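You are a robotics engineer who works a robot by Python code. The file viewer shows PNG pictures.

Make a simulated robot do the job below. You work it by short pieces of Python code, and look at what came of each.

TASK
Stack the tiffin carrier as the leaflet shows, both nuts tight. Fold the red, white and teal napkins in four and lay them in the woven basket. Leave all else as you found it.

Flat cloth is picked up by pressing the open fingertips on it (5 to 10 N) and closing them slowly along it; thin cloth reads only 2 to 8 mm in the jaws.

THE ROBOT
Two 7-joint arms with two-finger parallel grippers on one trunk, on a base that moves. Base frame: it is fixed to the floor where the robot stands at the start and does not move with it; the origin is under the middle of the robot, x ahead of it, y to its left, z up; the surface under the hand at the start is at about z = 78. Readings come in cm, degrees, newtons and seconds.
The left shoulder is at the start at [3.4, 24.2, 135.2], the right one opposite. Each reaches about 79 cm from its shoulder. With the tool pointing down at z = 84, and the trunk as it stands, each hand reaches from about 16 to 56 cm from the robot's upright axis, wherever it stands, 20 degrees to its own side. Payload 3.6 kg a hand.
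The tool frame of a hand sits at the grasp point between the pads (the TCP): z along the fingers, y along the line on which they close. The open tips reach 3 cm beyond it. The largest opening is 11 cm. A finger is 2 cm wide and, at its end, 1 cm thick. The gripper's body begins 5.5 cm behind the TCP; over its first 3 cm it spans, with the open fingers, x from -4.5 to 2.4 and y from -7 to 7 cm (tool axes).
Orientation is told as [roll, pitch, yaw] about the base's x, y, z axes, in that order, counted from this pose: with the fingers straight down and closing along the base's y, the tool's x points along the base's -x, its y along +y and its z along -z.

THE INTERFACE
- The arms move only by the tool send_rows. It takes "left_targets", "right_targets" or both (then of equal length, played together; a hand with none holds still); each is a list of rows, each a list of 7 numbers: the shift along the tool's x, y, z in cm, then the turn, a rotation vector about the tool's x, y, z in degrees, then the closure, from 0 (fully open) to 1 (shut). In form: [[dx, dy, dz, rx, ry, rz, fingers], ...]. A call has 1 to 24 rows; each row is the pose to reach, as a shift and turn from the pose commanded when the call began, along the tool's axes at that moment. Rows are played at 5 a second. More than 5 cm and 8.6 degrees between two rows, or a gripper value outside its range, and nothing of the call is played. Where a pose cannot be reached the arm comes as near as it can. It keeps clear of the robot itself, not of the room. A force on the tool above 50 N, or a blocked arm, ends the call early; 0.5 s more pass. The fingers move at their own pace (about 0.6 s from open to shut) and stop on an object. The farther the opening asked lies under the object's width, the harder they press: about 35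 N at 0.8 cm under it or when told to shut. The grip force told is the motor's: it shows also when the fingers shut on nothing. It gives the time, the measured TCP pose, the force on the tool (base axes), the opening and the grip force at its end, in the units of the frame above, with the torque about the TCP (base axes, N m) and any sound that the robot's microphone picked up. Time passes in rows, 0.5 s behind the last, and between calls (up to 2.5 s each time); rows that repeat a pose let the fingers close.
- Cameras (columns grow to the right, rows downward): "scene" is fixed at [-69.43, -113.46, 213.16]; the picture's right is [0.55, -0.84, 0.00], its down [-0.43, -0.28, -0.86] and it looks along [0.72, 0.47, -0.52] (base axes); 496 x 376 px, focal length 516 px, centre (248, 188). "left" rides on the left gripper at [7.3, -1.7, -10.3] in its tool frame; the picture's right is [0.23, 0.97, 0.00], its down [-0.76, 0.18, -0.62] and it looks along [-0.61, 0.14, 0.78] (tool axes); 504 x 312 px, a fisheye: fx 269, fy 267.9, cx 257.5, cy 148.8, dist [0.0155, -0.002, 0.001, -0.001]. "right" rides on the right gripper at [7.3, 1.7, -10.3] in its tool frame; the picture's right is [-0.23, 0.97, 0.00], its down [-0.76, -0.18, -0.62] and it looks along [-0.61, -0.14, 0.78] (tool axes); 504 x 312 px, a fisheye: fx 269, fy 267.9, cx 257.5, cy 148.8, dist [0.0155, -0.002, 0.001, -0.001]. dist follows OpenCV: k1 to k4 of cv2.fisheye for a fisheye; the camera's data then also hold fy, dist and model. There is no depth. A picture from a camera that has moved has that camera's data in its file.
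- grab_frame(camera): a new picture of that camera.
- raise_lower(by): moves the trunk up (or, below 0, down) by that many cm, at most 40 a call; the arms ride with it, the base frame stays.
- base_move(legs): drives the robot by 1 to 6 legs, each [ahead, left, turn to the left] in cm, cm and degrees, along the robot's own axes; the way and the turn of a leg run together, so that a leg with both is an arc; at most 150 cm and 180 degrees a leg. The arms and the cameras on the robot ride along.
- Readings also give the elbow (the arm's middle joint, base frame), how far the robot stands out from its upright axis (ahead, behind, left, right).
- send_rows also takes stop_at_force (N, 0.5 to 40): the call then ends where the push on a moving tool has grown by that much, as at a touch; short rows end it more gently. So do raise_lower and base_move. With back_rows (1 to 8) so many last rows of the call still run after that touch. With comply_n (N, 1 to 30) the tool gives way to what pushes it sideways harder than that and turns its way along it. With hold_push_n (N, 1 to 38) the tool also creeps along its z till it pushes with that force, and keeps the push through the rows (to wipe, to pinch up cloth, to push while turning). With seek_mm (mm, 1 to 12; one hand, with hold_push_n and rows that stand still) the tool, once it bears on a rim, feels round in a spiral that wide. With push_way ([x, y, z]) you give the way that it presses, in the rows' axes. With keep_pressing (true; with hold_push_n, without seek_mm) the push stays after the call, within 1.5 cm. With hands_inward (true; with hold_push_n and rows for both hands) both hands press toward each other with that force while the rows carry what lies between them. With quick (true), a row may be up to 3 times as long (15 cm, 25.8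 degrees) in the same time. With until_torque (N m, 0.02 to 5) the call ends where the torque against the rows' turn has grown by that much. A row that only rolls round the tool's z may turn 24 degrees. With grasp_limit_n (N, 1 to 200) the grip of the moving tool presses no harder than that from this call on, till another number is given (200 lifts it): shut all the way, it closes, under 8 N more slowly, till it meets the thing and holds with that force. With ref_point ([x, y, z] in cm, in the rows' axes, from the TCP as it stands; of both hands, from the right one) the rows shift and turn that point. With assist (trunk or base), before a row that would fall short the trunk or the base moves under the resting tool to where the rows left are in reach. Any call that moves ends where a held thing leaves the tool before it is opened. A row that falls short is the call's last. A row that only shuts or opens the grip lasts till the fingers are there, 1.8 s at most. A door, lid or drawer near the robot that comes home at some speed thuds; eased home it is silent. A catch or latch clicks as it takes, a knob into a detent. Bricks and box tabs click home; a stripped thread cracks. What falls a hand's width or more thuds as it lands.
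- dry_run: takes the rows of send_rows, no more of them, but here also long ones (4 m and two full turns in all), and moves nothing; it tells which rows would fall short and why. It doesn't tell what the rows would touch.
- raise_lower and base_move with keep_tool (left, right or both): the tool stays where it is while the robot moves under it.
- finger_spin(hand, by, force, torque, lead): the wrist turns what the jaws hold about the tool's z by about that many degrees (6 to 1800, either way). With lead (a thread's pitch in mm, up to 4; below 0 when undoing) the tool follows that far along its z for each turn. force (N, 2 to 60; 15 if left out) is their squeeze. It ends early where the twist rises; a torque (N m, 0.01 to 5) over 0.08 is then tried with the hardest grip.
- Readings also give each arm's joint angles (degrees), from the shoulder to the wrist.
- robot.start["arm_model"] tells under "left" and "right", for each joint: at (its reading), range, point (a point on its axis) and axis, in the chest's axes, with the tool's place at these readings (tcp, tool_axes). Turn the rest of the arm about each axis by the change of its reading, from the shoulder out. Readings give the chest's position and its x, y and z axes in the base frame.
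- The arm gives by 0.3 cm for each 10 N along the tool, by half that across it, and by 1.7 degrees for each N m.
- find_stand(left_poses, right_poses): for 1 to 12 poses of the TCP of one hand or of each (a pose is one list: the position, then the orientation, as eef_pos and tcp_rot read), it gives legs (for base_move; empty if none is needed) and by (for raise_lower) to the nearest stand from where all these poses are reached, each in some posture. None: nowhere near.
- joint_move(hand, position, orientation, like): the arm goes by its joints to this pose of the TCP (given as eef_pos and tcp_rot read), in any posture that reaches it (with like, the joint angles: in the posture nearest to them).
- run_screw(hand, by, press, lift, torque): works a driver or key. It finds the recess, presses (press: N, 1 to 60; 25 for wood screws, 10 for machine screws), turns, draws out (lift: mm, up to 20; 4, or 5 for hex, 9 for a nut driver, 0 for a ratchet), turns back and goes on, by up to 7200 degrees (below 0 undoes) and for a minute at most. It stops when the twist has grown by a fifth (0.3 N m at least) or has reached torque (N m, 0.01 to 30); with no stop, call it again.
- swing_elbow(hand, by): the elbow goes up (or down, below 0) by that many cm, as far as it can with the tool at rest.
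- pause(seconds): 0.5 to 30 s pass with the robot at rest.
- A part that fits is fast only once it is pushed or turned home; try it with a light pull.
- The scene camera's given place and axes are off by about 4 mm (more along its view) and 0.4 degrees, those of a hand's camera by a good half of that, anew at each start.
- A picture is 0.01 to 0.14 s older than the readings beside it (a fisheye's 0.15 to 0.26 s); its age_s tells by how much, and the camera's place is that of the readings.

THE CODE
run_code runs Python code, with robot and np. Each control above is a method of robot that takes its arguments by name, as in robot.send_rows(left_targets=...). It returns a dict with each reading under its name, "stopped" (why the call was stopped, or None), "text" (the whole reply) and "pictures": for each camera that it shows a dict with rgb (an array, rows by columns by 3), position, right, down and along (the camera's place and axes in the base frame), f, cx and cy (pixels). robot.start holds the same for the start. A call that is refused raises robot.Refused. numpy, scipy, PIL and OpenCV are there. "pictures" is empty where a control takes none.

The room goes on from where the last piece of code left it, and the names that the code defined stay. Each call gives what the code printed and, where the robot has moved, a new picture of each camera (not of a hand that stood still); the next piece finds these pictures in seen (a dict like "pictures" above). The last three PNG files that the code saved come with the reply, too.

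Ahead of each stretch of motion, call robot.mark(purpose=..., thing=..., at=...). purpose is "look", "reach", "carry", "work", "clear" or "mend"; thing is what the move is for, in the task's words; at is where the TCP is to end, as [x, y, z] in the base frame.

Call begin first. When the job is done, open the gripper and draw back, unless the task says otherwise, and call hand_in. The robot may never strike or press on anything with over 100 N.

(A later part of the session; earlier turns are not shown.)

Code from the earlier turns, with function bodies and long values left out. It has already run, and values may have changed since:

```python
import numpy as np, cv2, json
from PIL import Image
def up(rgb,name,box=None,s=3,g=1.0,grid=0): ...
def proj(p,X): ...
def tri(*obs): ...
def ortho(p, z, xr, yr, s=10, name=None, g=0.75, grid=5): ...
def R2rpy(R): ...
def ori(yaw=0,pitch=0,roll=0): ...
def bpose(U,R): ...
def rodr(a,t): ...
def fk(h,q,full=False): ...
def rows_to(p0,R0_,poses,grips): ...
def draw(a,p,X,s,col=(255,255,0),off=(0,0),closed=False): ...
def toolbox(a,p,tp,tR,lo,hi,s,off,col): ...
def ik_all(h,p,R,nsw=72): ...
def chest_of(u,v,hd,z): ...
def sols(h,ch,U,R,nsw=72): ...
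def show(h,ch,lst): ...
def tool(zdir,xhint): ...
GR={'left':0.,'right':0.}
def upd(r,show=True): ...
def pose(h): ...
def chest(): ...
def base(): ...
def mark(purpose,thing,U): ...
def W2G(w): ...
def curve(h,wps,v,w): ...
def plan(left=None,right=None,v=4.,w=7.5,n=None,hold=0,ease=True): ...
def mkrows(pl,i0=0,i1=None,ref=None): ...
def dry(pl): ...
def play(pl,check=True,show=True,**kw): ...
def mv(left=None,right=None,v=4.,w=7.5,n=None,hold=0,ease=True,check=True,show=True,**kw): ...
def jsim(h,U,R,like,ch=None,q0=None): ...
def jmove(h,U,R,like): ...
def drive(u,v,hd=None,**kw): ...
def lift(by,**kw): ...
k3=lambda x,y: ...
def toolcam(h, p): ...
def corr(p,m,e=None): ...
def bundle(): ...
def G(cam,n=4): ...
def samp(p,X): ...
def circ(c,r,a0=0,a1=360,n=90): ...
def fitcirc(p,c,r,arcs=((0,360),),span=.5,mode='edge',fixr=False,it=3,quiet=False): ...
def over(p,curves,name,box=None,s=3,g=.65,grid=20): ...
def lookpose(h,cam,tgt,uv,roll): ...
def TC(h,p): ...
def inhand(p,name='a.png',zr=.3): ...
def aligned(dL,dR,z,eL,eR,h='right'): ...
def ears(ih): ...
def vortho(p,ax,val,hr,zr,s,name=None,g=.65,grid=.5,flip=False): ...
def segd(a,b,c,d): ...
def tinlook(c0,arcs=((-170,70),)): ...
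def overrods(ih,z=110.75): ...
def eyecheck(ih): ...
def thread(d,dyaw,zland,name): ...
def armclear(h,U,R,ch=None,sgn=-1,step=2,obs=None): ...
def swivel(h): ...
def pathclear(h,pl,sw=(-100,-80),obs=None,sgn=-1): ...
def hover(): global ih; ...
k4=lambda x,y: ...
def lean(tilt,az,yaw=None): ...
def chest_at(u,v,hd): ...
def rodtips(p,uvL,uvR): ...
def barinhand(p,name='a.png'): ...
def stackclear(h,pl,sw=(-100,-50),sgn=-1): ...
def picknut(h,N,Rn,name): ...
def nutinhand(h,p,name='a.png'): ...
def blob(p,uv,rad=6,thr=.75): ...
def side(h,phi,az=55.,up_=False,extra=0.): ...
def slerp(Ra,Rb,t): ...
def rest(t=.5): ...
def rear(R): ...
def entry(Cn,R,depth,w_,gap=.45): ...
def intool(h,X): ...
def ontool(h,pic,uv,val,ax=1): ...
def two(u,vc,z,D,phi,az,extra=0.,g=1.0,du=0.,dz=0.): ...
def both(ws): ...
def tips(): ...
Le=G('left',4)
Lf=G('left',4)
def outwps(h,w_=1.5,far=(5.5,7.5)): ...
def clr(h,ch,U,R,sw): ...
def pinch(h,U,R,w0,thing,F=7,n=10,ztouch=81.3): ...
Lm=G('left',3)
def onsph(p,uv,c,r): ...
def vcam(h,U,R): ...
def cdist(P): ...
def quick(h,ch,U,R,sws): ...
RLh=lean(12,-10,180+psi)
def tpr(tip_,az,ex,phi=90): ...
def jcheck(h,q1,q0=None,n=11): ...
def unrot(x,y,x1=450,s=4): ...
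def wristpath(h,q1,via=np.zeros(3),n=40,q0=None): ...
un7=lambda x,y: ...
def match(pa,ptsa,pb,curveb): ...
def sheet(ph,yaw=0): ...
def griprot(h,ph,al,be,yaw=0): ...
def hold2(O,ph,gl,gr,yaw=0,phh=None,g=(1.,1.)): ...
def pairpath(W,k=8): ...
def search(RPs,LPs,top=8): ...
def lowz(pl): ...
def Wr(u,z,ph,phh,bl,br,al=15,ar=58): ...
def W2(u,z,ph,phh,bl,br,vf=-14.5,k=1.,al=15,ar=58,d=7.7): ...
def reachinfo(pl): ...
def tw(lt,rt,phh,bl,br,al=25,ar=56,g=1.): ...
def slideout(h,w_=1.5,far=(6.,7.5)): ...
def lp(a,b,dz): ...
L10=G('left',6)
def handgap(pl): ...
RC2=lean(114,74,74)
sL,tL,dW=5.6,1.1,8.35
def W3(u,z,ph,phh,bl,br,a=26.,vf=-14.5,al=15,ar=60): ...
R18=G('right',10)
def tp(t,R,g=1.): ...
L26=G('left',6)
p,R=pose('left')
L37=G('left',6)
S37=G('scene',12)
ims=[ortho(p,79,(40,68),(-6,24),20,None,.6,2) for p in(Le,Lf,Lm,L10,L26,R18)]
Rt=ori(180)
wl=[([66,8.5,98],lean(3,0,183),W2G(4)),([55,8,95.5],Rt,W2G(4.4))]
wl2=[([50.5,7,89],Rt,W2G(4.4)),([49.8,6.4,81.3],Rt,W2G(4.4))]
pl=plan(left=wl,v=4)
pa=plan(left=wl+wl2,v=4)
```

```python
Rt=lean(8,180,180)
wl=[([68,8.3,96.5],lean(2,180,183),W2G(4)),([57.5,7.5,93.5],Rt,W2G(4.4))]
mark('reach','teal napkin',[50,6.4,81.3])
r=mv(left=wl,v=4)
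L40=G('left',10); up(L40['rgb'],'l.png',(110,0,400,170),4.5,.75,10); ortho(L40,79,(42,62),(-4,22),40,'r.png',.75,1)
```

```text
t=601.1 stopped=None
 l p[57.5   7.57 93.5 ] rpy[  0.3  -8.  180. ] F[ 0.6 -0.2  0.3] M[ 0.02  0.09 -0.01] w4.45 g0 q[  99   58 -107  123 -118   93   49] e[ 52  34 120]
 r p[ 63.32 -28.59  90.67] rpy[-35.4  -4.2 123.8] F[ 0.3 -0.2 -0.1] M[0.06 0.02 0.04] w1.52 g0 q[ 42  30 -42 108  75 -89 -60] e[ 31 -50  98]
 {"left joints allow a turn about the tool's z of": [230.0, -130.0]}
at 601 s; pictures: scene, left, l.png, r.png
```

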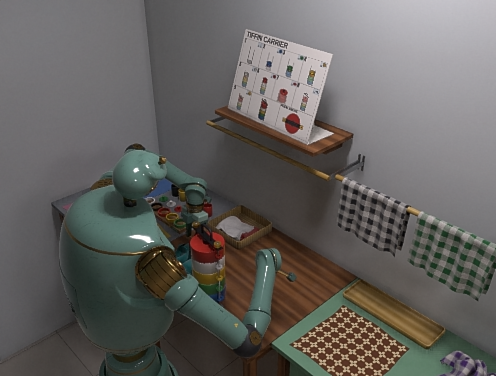

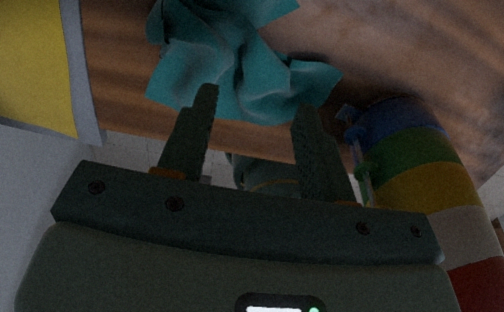

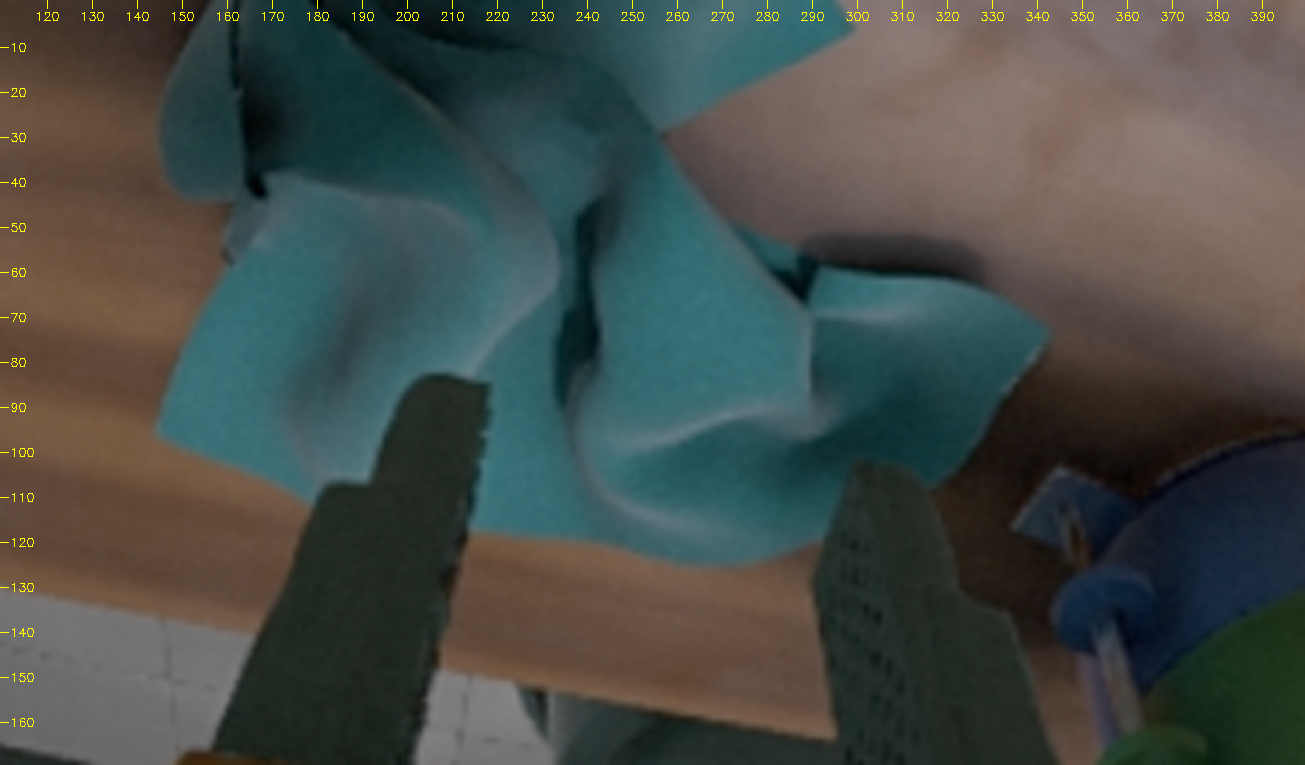

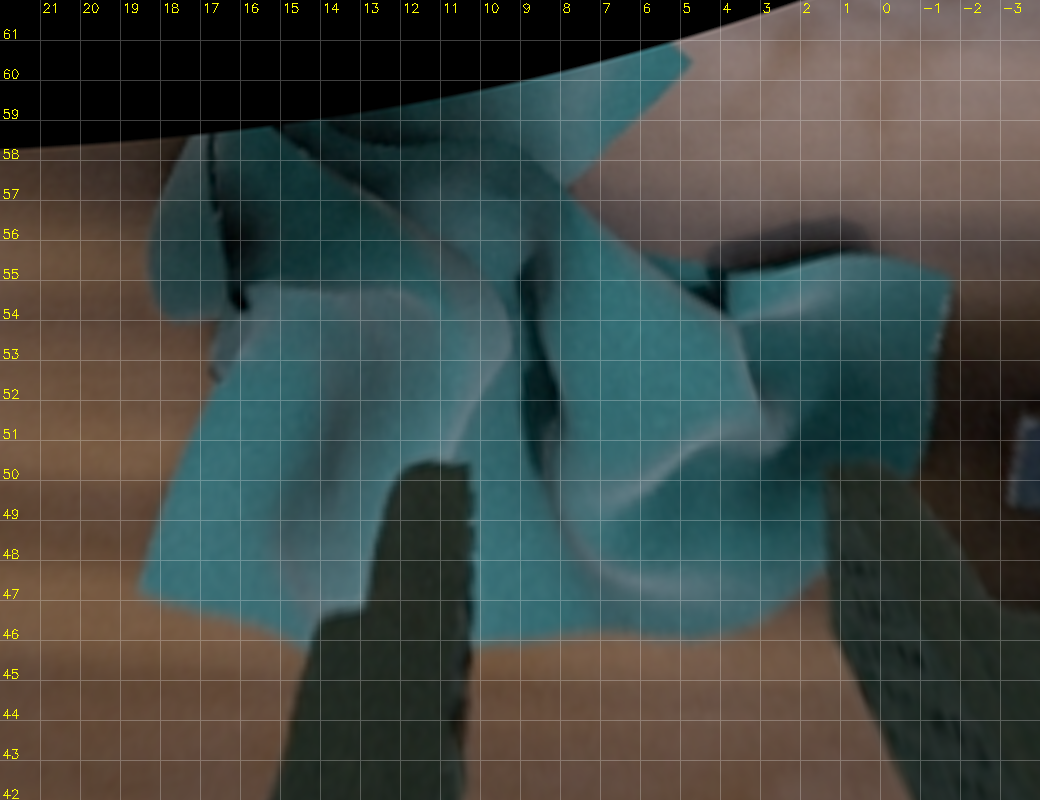

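```python
from scipy import ndimage as ndi
views=[Le,Lf,Lm,L10,L26,L40]
us=np.arange(58,44,-.1); vs=np.arange(20,-3,-.1); UU,VV=np.meshgrid(us,vs,indexing='ij')
def samp(p,z):
    uv=proj(p,np.stack([UU,VV,np.full_like(UU,z)],-1)).astype(np.float32); im=np.asarray(p['rgb']).astype(np.float32)
    a=cv2.remap(im,uv[...,0],uv[...,1],cv2.INTER_CUBIC); ok=(uv[...,0]>1)&(uv[...,0]<502)&(uv[...,1]>1)&(uv[...,1]<310)
    return a,ok
# hand-picked features, in the z=79 orthos of three views
def frm(p,u,v): return proj(p,[u,v,79.])
feats={'B':[(Le,None),(Lf,(55.3,-1.8)),(L10,(54.3,-2.2)),(L26,(54.3,-1.5)),(L40,(54.85,-1.75)),(Lm,(54.9,-.4))],
'A':[(Le,(47.3,18.7)),(Lm,(47.6,17.7)),(L40,(47.2,18.5))],
'hump nose':[(Le,(51.5,2.2)),(Lf,(51.6,2.5)),(Lm,(51,3.4)),(L26,(51.2,2.9)),(L40,(51.2,2.7))],
'hump left end':[(Le,(49.7,6)),(Lf,(49.7,6.6)),(Lm,(49.2,7.4)),(L26,(49.2,7)),(L40,(49.1,7))],
'left ridge':[(Le,(53.8,8.2)),(Lf,(53.6,9)),(Lm,(52.6,10.8)),(L26,(53,9.4)),(L40,(53.5,9.3))],
'C':[(Lf,(60.7,4.4)),(Lm,(61.1,4.1)),(L10,(60.8,4.5)),(L26,(61,4.8)),(L40,(60.5,4.7))]}
for n,o in feats.items(): print(n,tri(*[(p,frm(p,*q)) for p,q in o if q]))
ims=[ortho(p,80,(44,58),(-3,20),36,None,.7,1) for p in(Le,Lm,Lf,L40)]
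Image.fromarray(np.vstack([np.hstack(ims[:2]),np.hstack(ims[2:])])).save('s.png')
```

```text
B (array([55.93, -1.07, 80.75]), [[-2.0, 1.0], [-1.4, -1.3], [0.9, -0.3], [2.2, -1.6], [0.1, 1.7]])
A (array([46.79, 18.58, 78.28]), [[-0.2, 0.6], [-0.7, 0.2], [1.5, -1.0]])
hump nose (array([51.96,  2.88, 79.94]), [[-0.3, -0.0], [-1.7, 1.3], [0.3, -0.6], [1.4, 0.3], [1.3, -1.1]])
hump left end (array([50.22,  6.84, 80.1 ]), [[-1.1, 0.6], [-1.4, 1.2], [-0.7, -0.1], [1.6, 0.0], [3.2, -1.9]])
left ridge (array([54.53,  9.19, 80.91]), [[-0.2, 0.3], [-2.5, 0.3], [0.7, -1.7], [1.9, 0.9], [1.1, 0.3]])
C (array([60.47,  4.5 , 78.23]), [[-1.3, 0.6], [0.1, 1.4], [-1.9, -0.0], [0.9, -1.0], [1.1, -1.4]])
at 601 s; pictures: s.png
```

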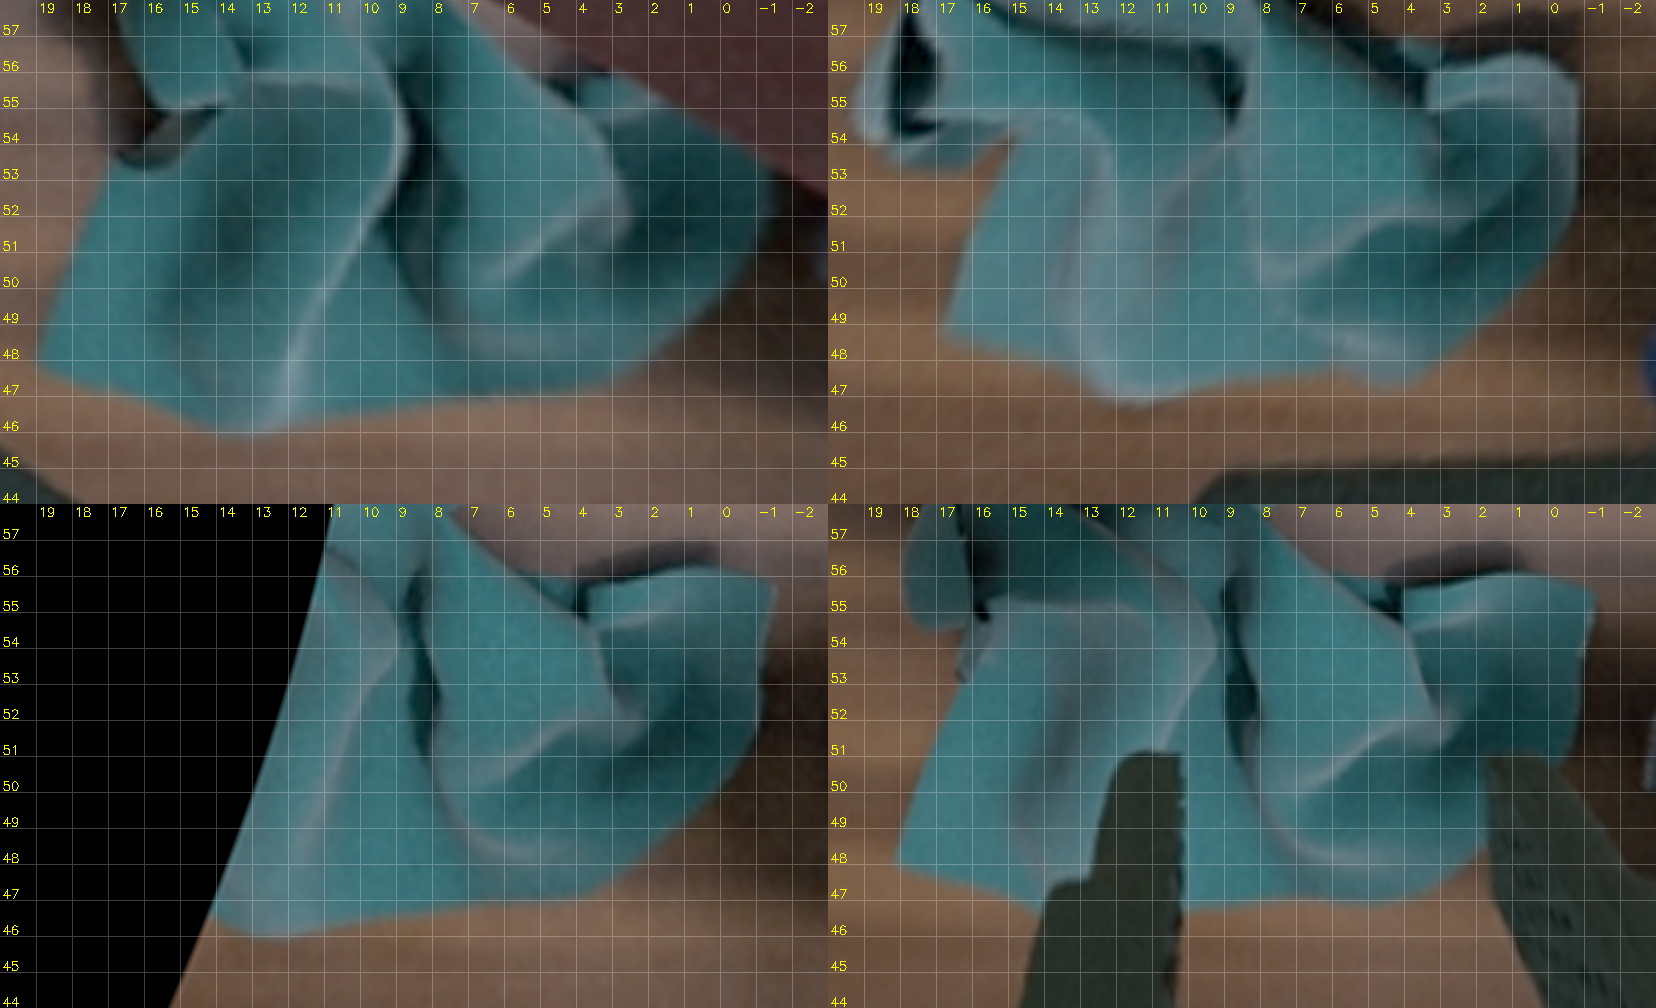

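```python
Rt=lean(7,198,198); tipT=np.array([50.5,6.5,78.3]); UT=tipT-3*Rt[:,2]
pl=plan(left=[(np.array([53,6.9,88.5]),lean(8,192,192),W2G(4.6)),(np.array([UT[0],UT[1],84.6]),Rt,W2G(4.6))],v=3); print(len(pl['left']),dry(pl)); stackclear('left',pl,(80,115),0)
mark('reach','teal napkin',[UT[0],UT[1],81.3])
r=play(pl,check=False)
L41=G('left',6)
p,R=pose('left'); fl=[[ (p+R@[x,s*y,3])*[1,1,0]+[0,0,z] for x,y in((-1,2.3),(1,2.3),(1,3.3),(-1,3.3),(-1,2.3))] for s,z in((-1,78.3),(1,80))]
over(L41,fl,'l.png',(130,0,400,190),4.5,.7,10)
```

```text
5 every row is in reach
  arm/wrist/body: 10.9/9.1/6.5 9.3/7.5/5.3 8.3/6.5/4.4 7.5/5.7/3.7 7.3/5.5/3.5
t=602.5 stopped=None
 l p[50.87  6.57 84.62] rpy[  -0.2   -7.1 -162.2] F[ 0.5 -0.1  0.1] M[ 0.    0.08 -0.01] w4.45 g0 q[  81   57 -108  129 -135   83   83] e[ 51  34 114]
 r p[ 63.32 -28.58  90.69] rpy[-35.4  -4.2 123.8] F[ 0.4 -0.3  0.1] M[0.06 0.05 0.05] w1.52 g0 q[ 42  30 -42 108  75 -89 -60] e[ 31 -50  98]
 {"left joints allow a turn about the tool's z of": [270.0, -120.0]}
at 602 s; pictures: scene, left, l.png
```

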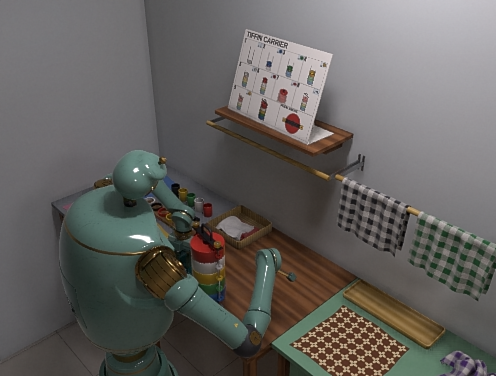

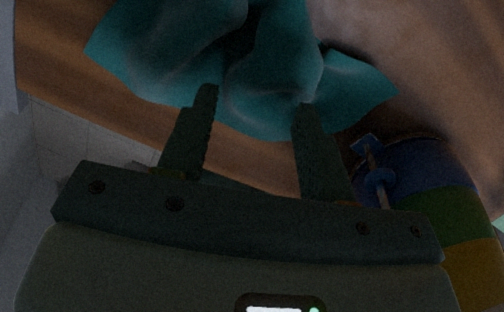

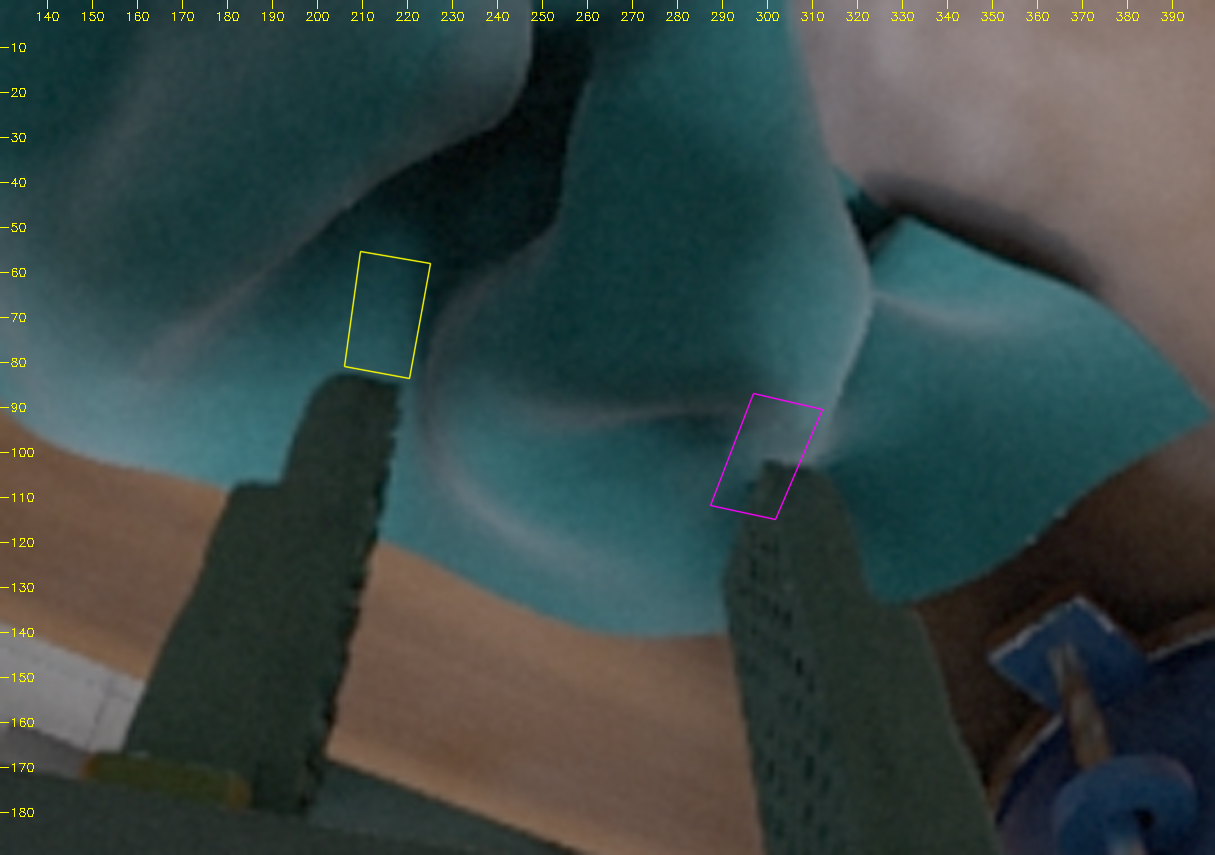

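```python
r=pinch('left',UT[:2],Rt,4.6,'teal napkin',F=6,n=10,ztouch=81.4)
L42=G('left',6); up(L42['rgb'],'l.png',(100,0,420,190),4,.6,10)
```

```text
t=604.8 stopped=stopped in row 5 (left hand): the force on the tool changed by as much as was asked; the commanded pose now lies on the row's line, as far along as the tool got
 l p[50.9   6.61 81.25] rpy[   0.1   -6.8 -161.7] F[ 0.7 -0.2  1.7] M[ 0.05  0.05 -0.02] w4.45 g0 q[  78   55 -110  125 -138   78   85] e[ 51  34 112]
 r p[ 63.29 -28.59  90.68] rpy[-35.4  -4.2 123.8] F[ 0.  -0.2  0.2] M[0.04 0.02 0.04] w1.52 g0 q[ 42  30 -42 108  75 -89 -60] e[ 31 -50  98]
 {"left joints allow a turn about the tool's z of": [280.0, -120.0], 'stopped in row 5 (left hand)': "the force on the tool changed by as much as was asked; the commanded pose now lies on the row's line, as far along as the tool got"}
t=610.0 stopped=None
 l p[50.86  6.61 81.24] rpy[   0.2   -7.  -162.1] F[-0.2  0.1  4.6] M[ 0.08  0.07 -0.02] w0.19 g35 q[  78   55 -110  125 -137   78   84] e[ 51  34 112]
 r p[ 63.3  -28.6   90.67] rpy[-35.4  -4.2 123.8] F[ 0.3 -0.   0.2] M[0.01 0.04 0.03] w1.52 g0 q[ 42  30 -42 108  75 -89 -60] e[ 31 -50  98]
 {"left joints allow a turn about the tool's z of": [280.0, -120.0]}
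at 610 s; pictures: scene, left, l.png
```

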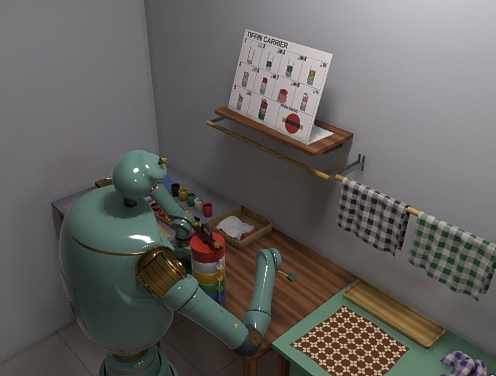

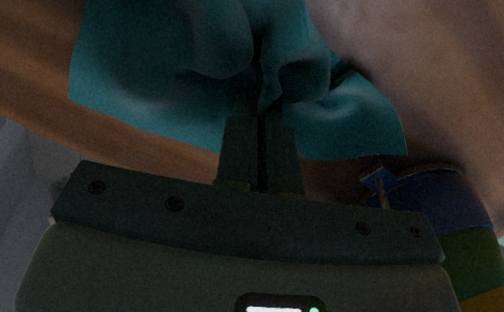

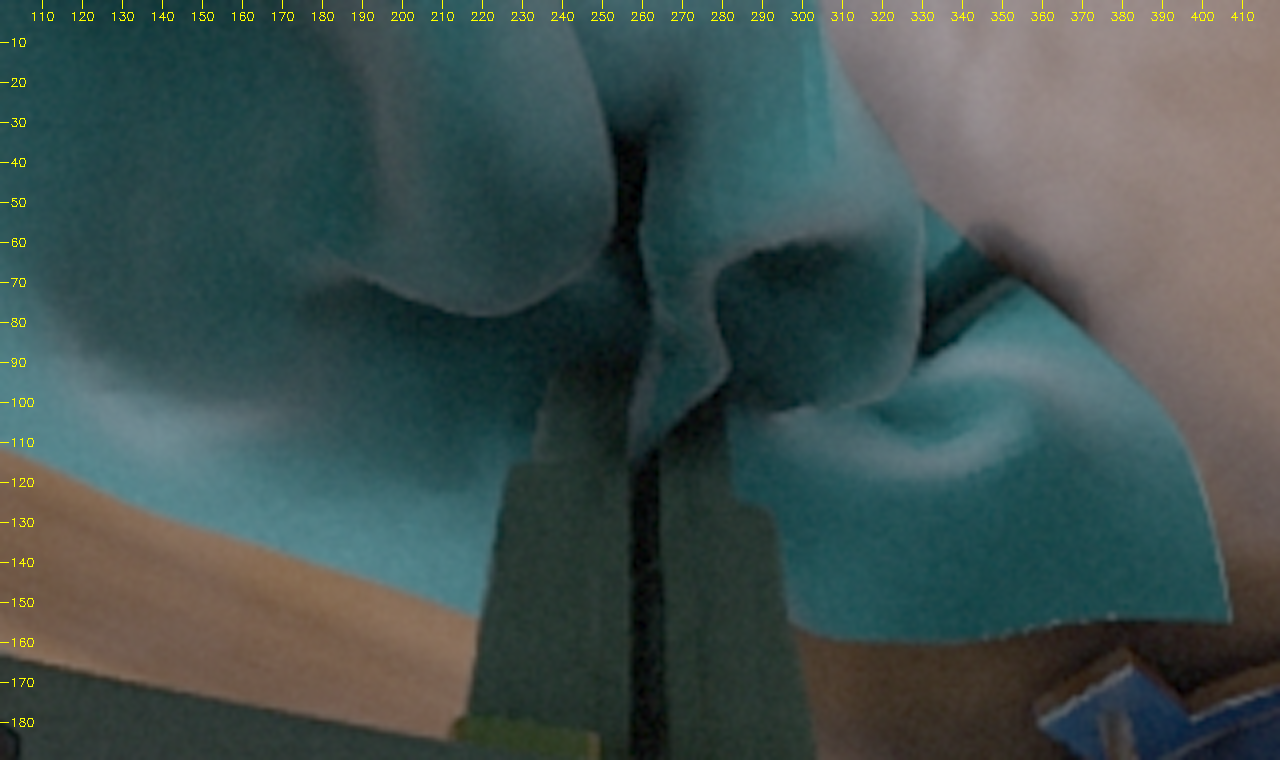

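```python
wl=[tp([51.3,7.3,86],lean(11,195,198)),tp([54,8,96],lean(13,195,198)),tp([59,7,106],lean(10,200,204)),tp([66,1,111.5],lean(2,280,222)),tp([71,-12.5,113],RLh)]
preR=np.array([65.8,-29,103.5]); pR,RR=pose('right')
wr=[([64,-31,97],slerp(RR,RC2,.5),W2G(2.6)),(preR,RC2,W2G(3.4))]
pl=plan(left=wl,right=wr,v=2.4,w=5.5); print(len(pl['left']),dry(pl)); lowz({'right':pl['right']}); reachinfo(pl); handgap(pl)
stackclear('left',pl,(80,125),0); stackclear('right',pl,(-40,20),0)
```

```text
24 every row is in reach
  right lowest body z [91.0, 91.2, 91.4, 91.6, 91.8, 92.0, 92.3, 92.1, 91.7, 91.3, 91.0, 90.7, 90.4, 90.2, 90.1, 90.0, 89.9, 89.7, 89.5, 89.4, 89.3, 89.3, 89.5, 89.5]
  left reach [32.3, 31.6, 31.0, 30.7, 30.5, 30.5, 30.8, 31.4, 32.0, 32.7, 33.8, 35.0, 36.3, 37.5, 39.0, 40.6, 42.0, 43.0, 44.0, 45.0, 46.1, 47.3, 48.4, 48.9]
  right reach [40.6, 41.1, 41.7, 42.4, 43.1, 43.8, 44.6, 45.3, 46.0, 46.7, 47.4, 48.0, 48.6, 49.2, 49.7, 50.1, 50.5, 50.9, 51.2, 51.4, 51.6, 51.7, 51.8, 51.8]
 hand gap [28.3, 29.2, 30.0, 30.4, 30.9, 31.3, 31.8, 32.2, 32.6, 33.0, 33.3, 33.6, 33.7, 33.6, 32.8, 31.3, 29.6, 27.9, 26.0, 23.9, 21.7, 19.4, 16.8, 15.7]
  arm/wrist/body: 7.7/5.9/3.7 8.2/6.4/4.1 8.8/7.0/4.6 9.3/7.5/5.1 10.2/8.4/5.6 11.3/9.5/6.2 12.8/11.0/6.8 14.4/12.6/7.4 16.0/14.2/8.1 17.7/15.9/8.9 19.5/17.7/10.3 21.3/19.5/12.0 22.9/21.1/13.3 24.0/22.3/14.5 24.1/23.1/15.8 23.7/23.7/16.7 23.3/23.9/17.0 22.8/23.9/17.0 22.2/23.8/16.9 21.4/23.6/16.1 20.6/23.5/15.5 19.5/23.4/15.2 18.4/23.3/15.3 17.9/23.3/15.4
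  arm/wrist/body: 8.2/12.1/11.2 8.9/13.7/11.8 9.6/15.2/12.5 10.1/16.6/13.1 10.6/18.0/13.8 11.1/19.2/14.4 11.5/20.4/15.0 11.9/21.5/15.4 12.3/22.4/15.6 12.6/23.3/15.8 12.9/24.0/15.9 13.1/24.6/16.1 13.3/25.1/16.1 13.5/25.4/16.2 13.6/25.7/16.2 13.7/25.8/16.3 13.7/25.8/16.2 13.7/25.6/16.2 13.6/25.4/16.1 13.5/25.0/15.9 13.3/24.5/15.4 13.0/23.8/15.0 12.7/23.1/14.5 12.6/22.7/14.3
at 610 s; pictures: scene
```

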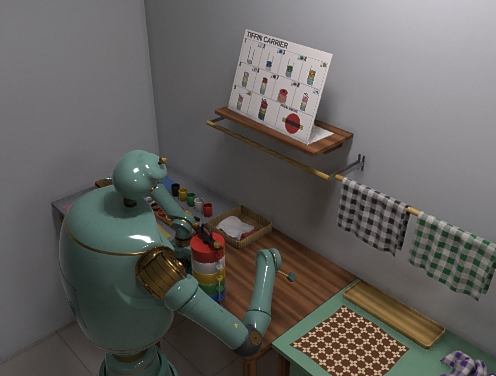

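```python
mark('carry','teal napkin',wl[-1][0])
r=play(pl,check=False); rest(1.5)
R43=G('right',10);S43=G('scene',14);L43=G('left',8)
up(R43['rgb'],'r.png',(150,0,350,130),6,.55,10);up(S43['rgb'],'s.png',(222,185,292,265),14,.6,5);up(L43['rgb'],'l.png',(140,0,360,170),5,.5,10); print(tips(),swivel('left'),swivel('right'))
```

```text
t=615.2 stopped=None
 l p[ 70.39 -12.57 115.65] rpy[  11.5    3.1 -114.7] F[ 0.3 -0.5 -0.4] M[ 0.08  0.06 -0.02] w0.19 g35 q[ 117   19  -91   83 -121  113  104] e[ 58  15 130]
 r p[ 65.8  -28.97 103.48] rpy[ 179.5  -66.2 -105.6] F[ 0.4  0.2 -0.4] M[ 0.11 -0.08  0.09] w3.32 g0 q[ 35   9  -8  73 153 -94 -56] e[ 32 -41  94]
 {"left joints allow a turn about the tool's z of": [280.0, -90.0], "right joints allow a turn about the tool's z of": [240.0, -150.0]}
{'left': array([ 70.99, -12.64, 112.72]), 'right': array([ 66.55, -26.34, 104.7 ])} 99.99999999999999 -13.999999999999995
at 618 s; pictures: scene, right, left, r.png, s.png, l.png
```

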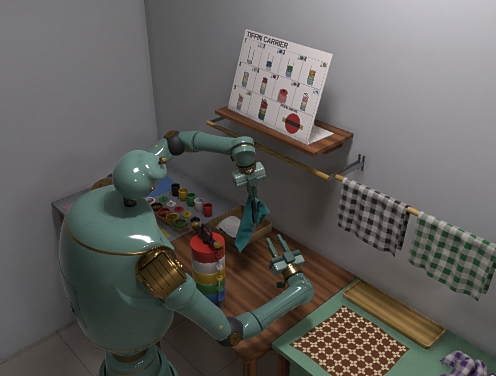

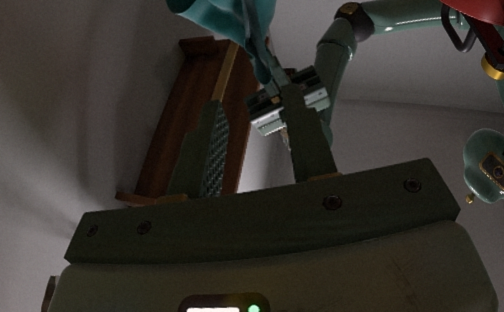

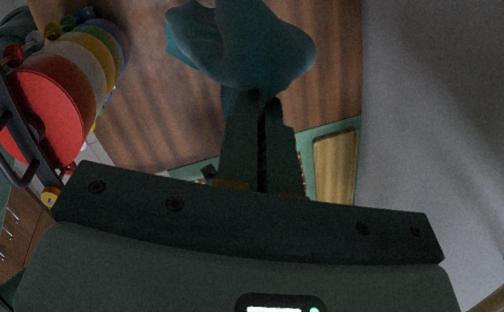

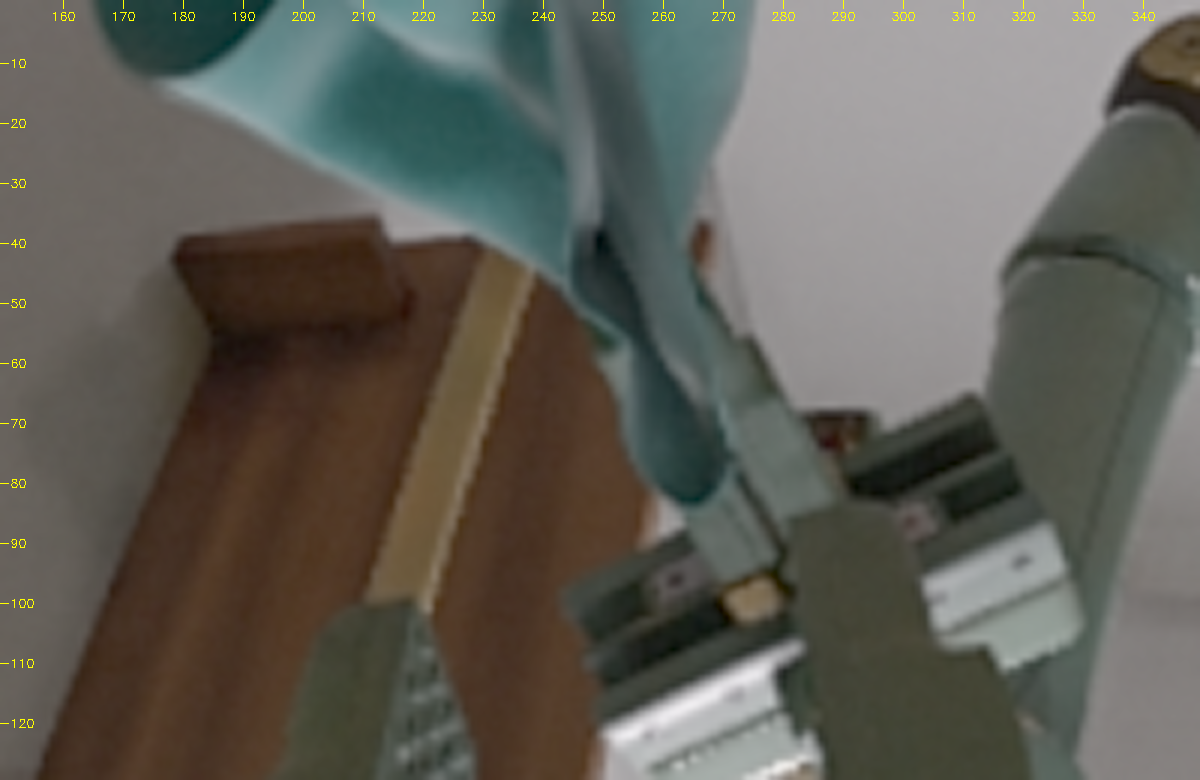

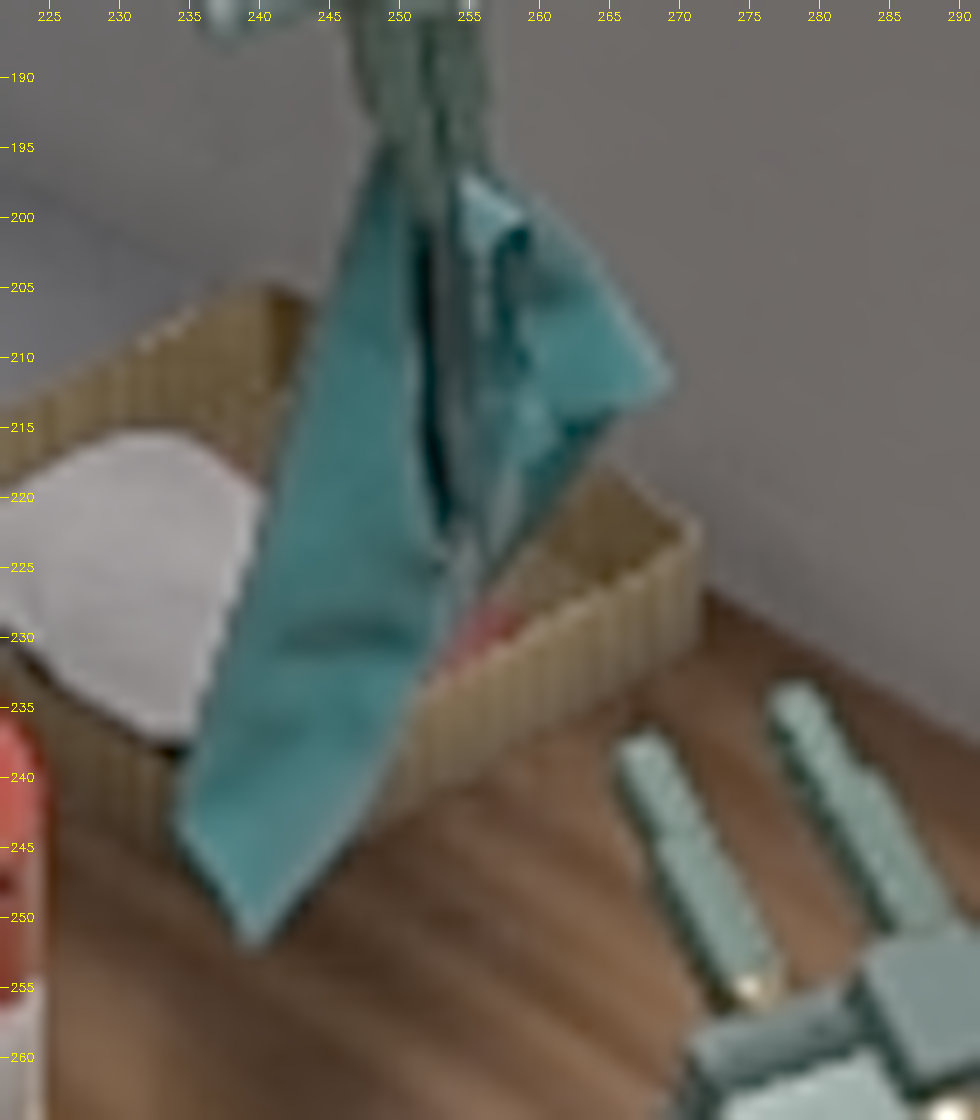

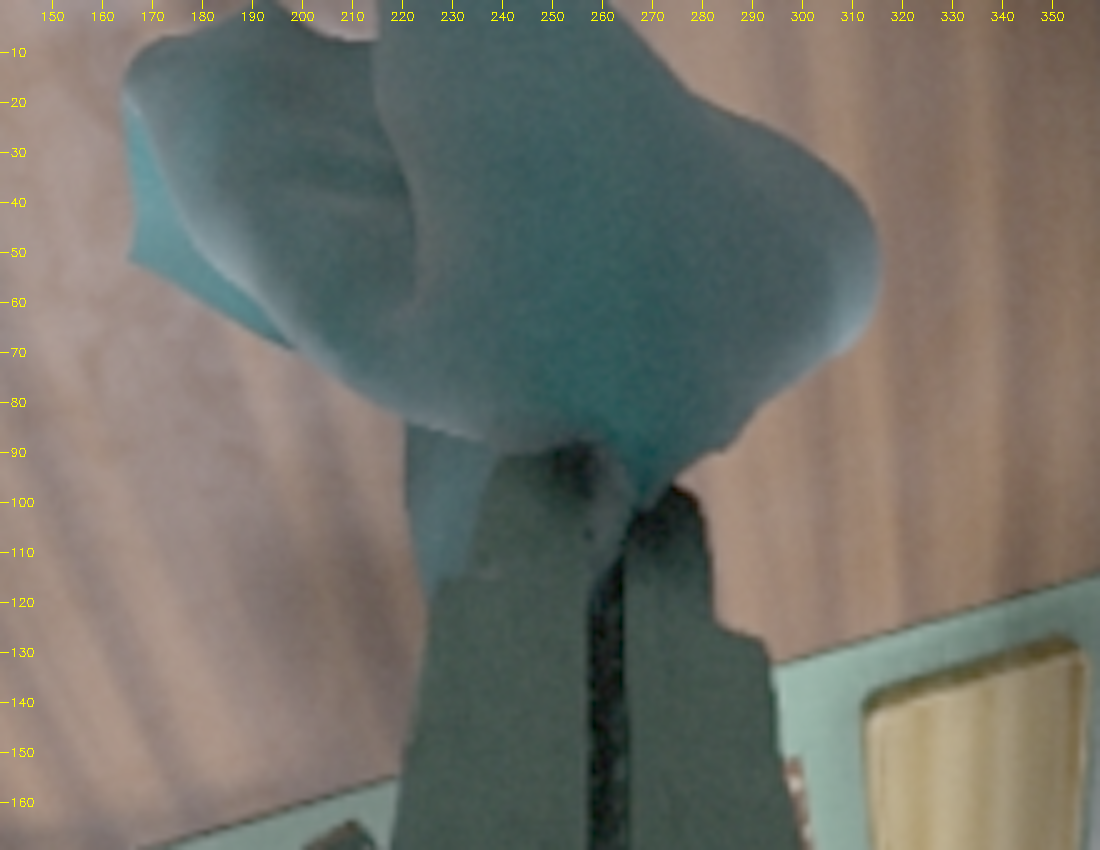

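```python
S43=G('scene',30); R43=G('right',24)
a=np.asarray(S43['rgb']).astype(float); up(np.clip((a-20)*1.9,0,255),'s.png',(240,190,274,238),24,.8,2)
a=np.asarray(R43['rgb']).astype(float); up(np.clip((a-5)*2.2,0,255),'r.png',(200,0,290,90),12,.8,5)
print('apex',tri((S43,(257,201)),(R43,(265,83))),'far lobe',tri((S43,(269,212)),(R43,(172,12))),tri((S43,(269,212)),(L43,(312,62))),'low corner',tri((S43,(239.3,252)),(L43,(165,51))),'near lobe',tri((S43,(234,243.5)),(L43,(164,18))))
```

```text
apex (array([ 68.93, -16.71, 113.76]), [[1.0, -0.3], [2.9, -2.0]]) far lobe (array([ 76.52, -15.23, 104.69]), [[0.4, -0.1], [1.2, -0.9]]) (array([ 77.4 , -14.57, 104.15]), [[0.7, -0.5], [-3.4, -1.2]]) low corner (array([ 63.2 , -13.04,  91.68]), [[0.7, -0.0], [-1.8, -0.7]]) near lobe (array([64.58, -8.74, 92.59]), [[0.9, 0.0], [-2.6, -1.1]])
at 618 s; pictures: s.png, r.png
```

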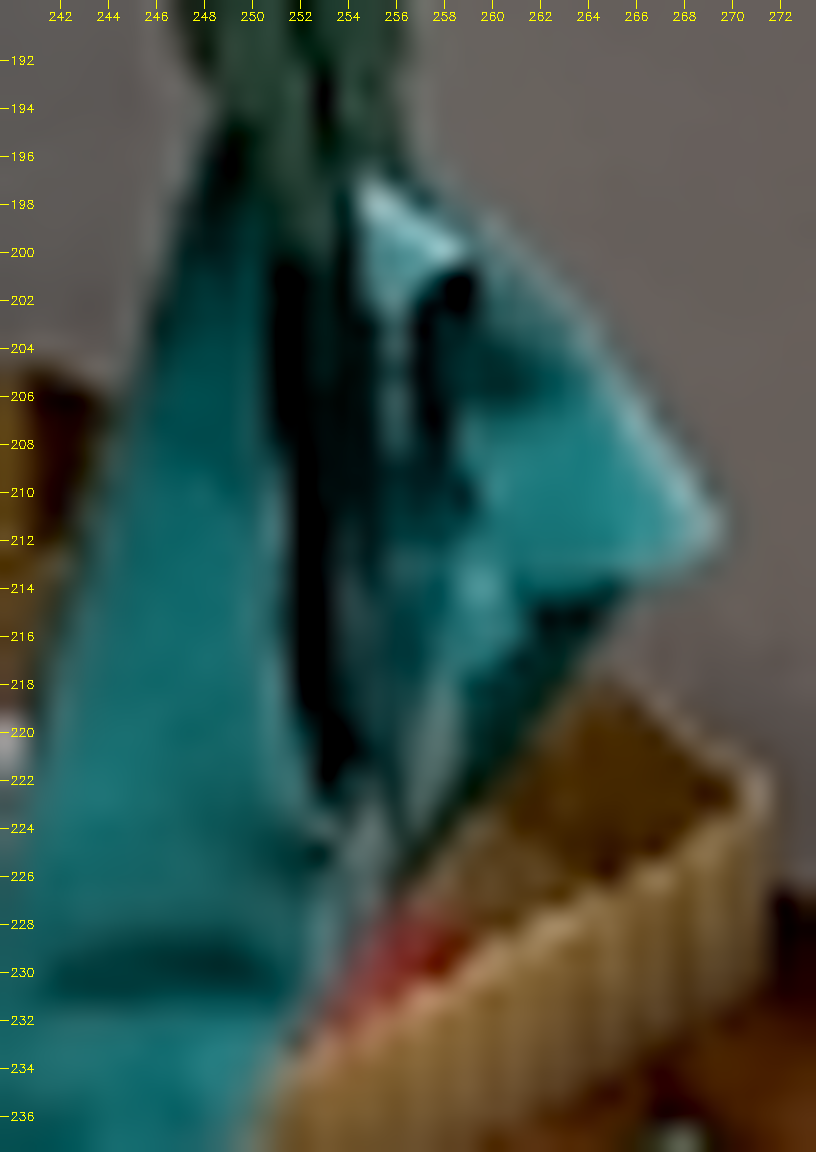

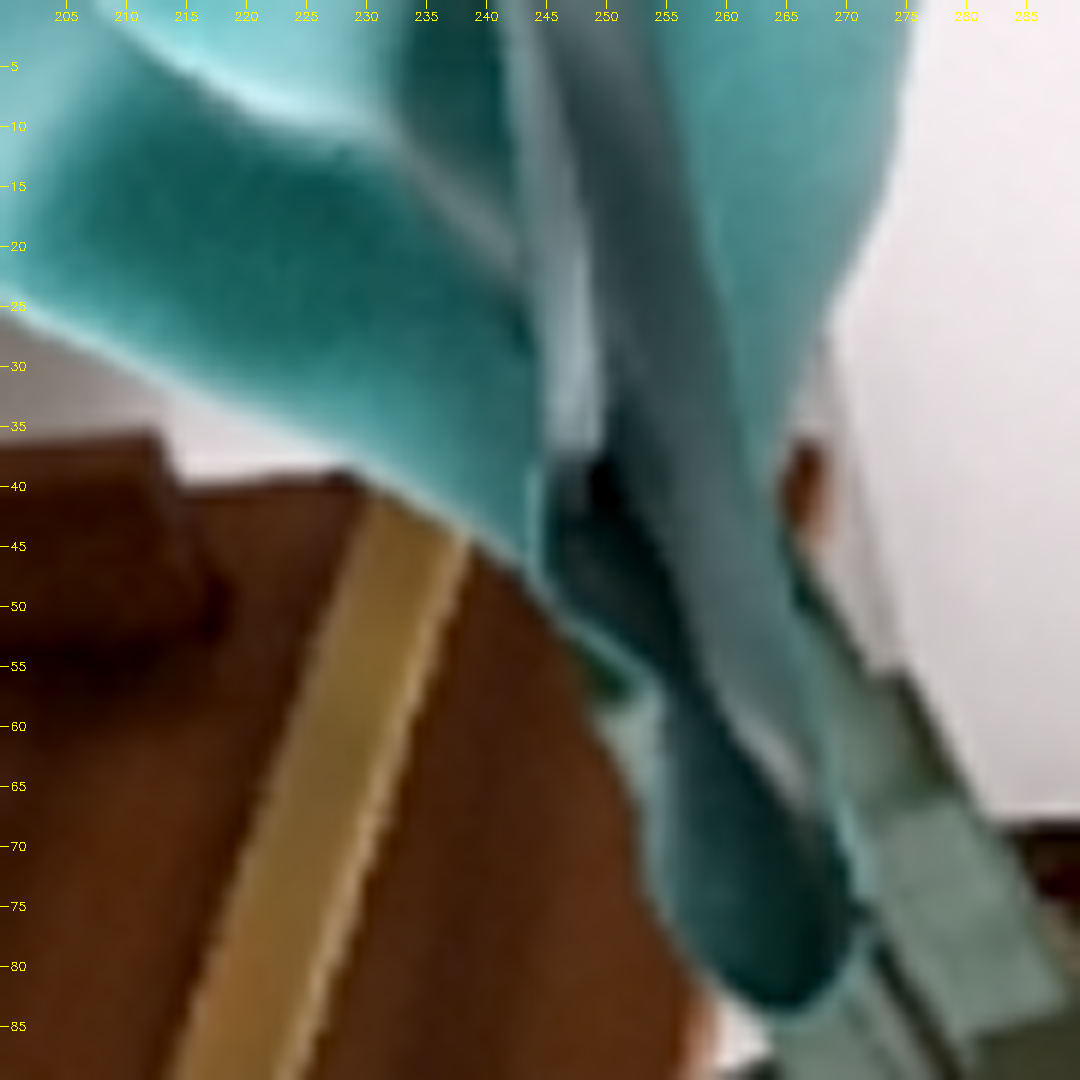

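```python
print(tips())
```

```text
{'left': array([ 70.99, -12.64, 112.72]), 'right': array([ 66.55, -26.34, 104.7 ])}
at 618 s; pictures: none, as the robot has not moved
```

```python
S=G('scene');R_=G('right');L_=G('left')
up(S['rgb'],'s.png',(170,110,370,290),s=4,g=0.75,grid=20)
up(R_['rgb'],'r.png',None,s=2,g=0.7,grid=20)
up(L_['rgb'],'l.png',None,s=2,g=0.7,grid=20)
```

```text
at 618 s; pictures: s.png, r.png, l.png
```

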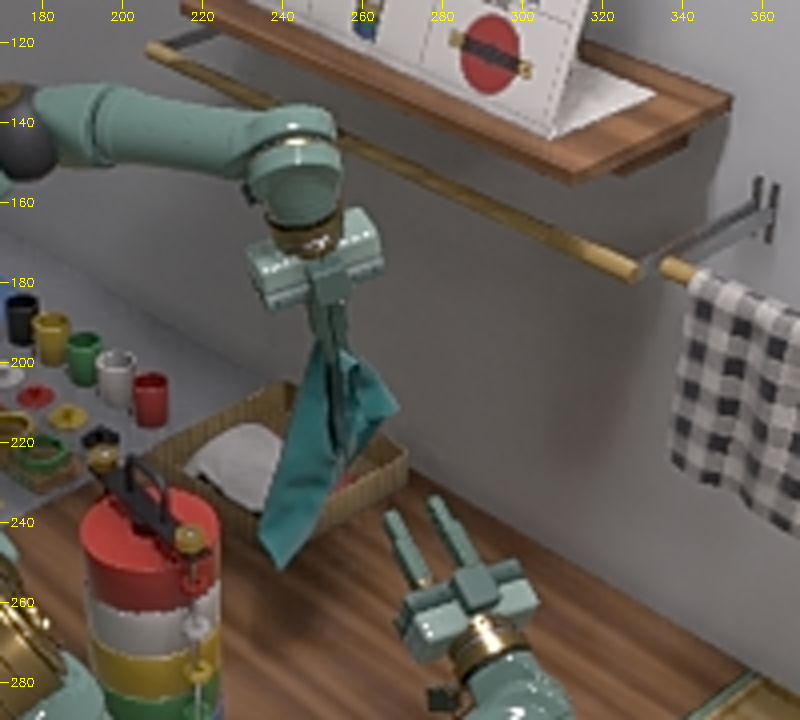

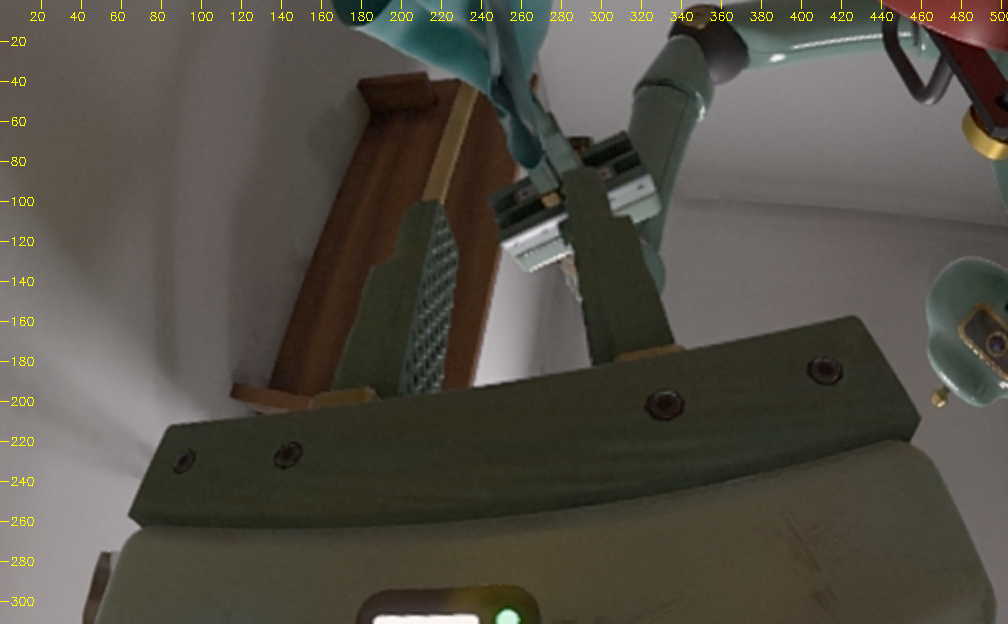

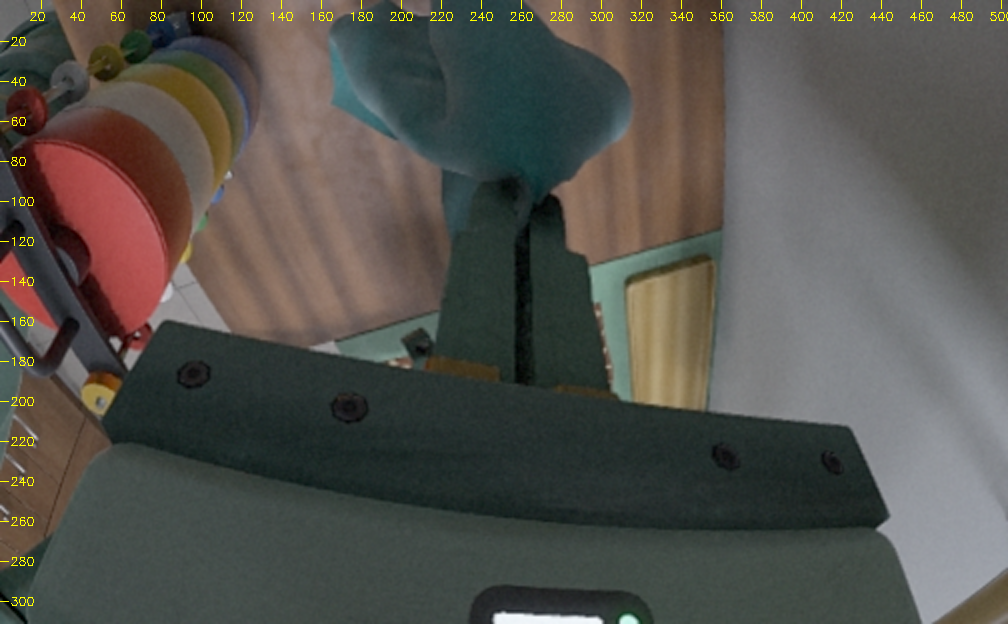

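```python
print(pose('left'),pose('right'),GR,RC2)
print(sL,tL,dW)
up(S['rgb'],'s.png',(225,170,305,260),s=10,g=0.6,grid=10)
up(R_['rgb'],'r.png',(160,0,320,120),s=6,g=0.6,grid=10)
```

```text
(array([ 70.38, -12.53, 115.66]), array([[ 0.42,  0.89,  0.2 ],
       [ 0.91, -0.42, -0.04],
       [ 0.05,  0.2 , -0.98]])) (array([ 65.8 , -28.98, 103.49]), array([[ 0.11, -0.96,  0.25],
       [ 0.39,  0.28,  0.88],
       [-0.91,  0.  ,  0.4 ]])) {'left': 1.0, 'right': 0.6909090909090909} [[ 0.11 -0.96  0.25]
 [ 0.39  0.28  0.88]
 [-0.91 -0.    0.41]]
5.6 1.1 8.35
at 618 s; pictures: s.png, r.png
```

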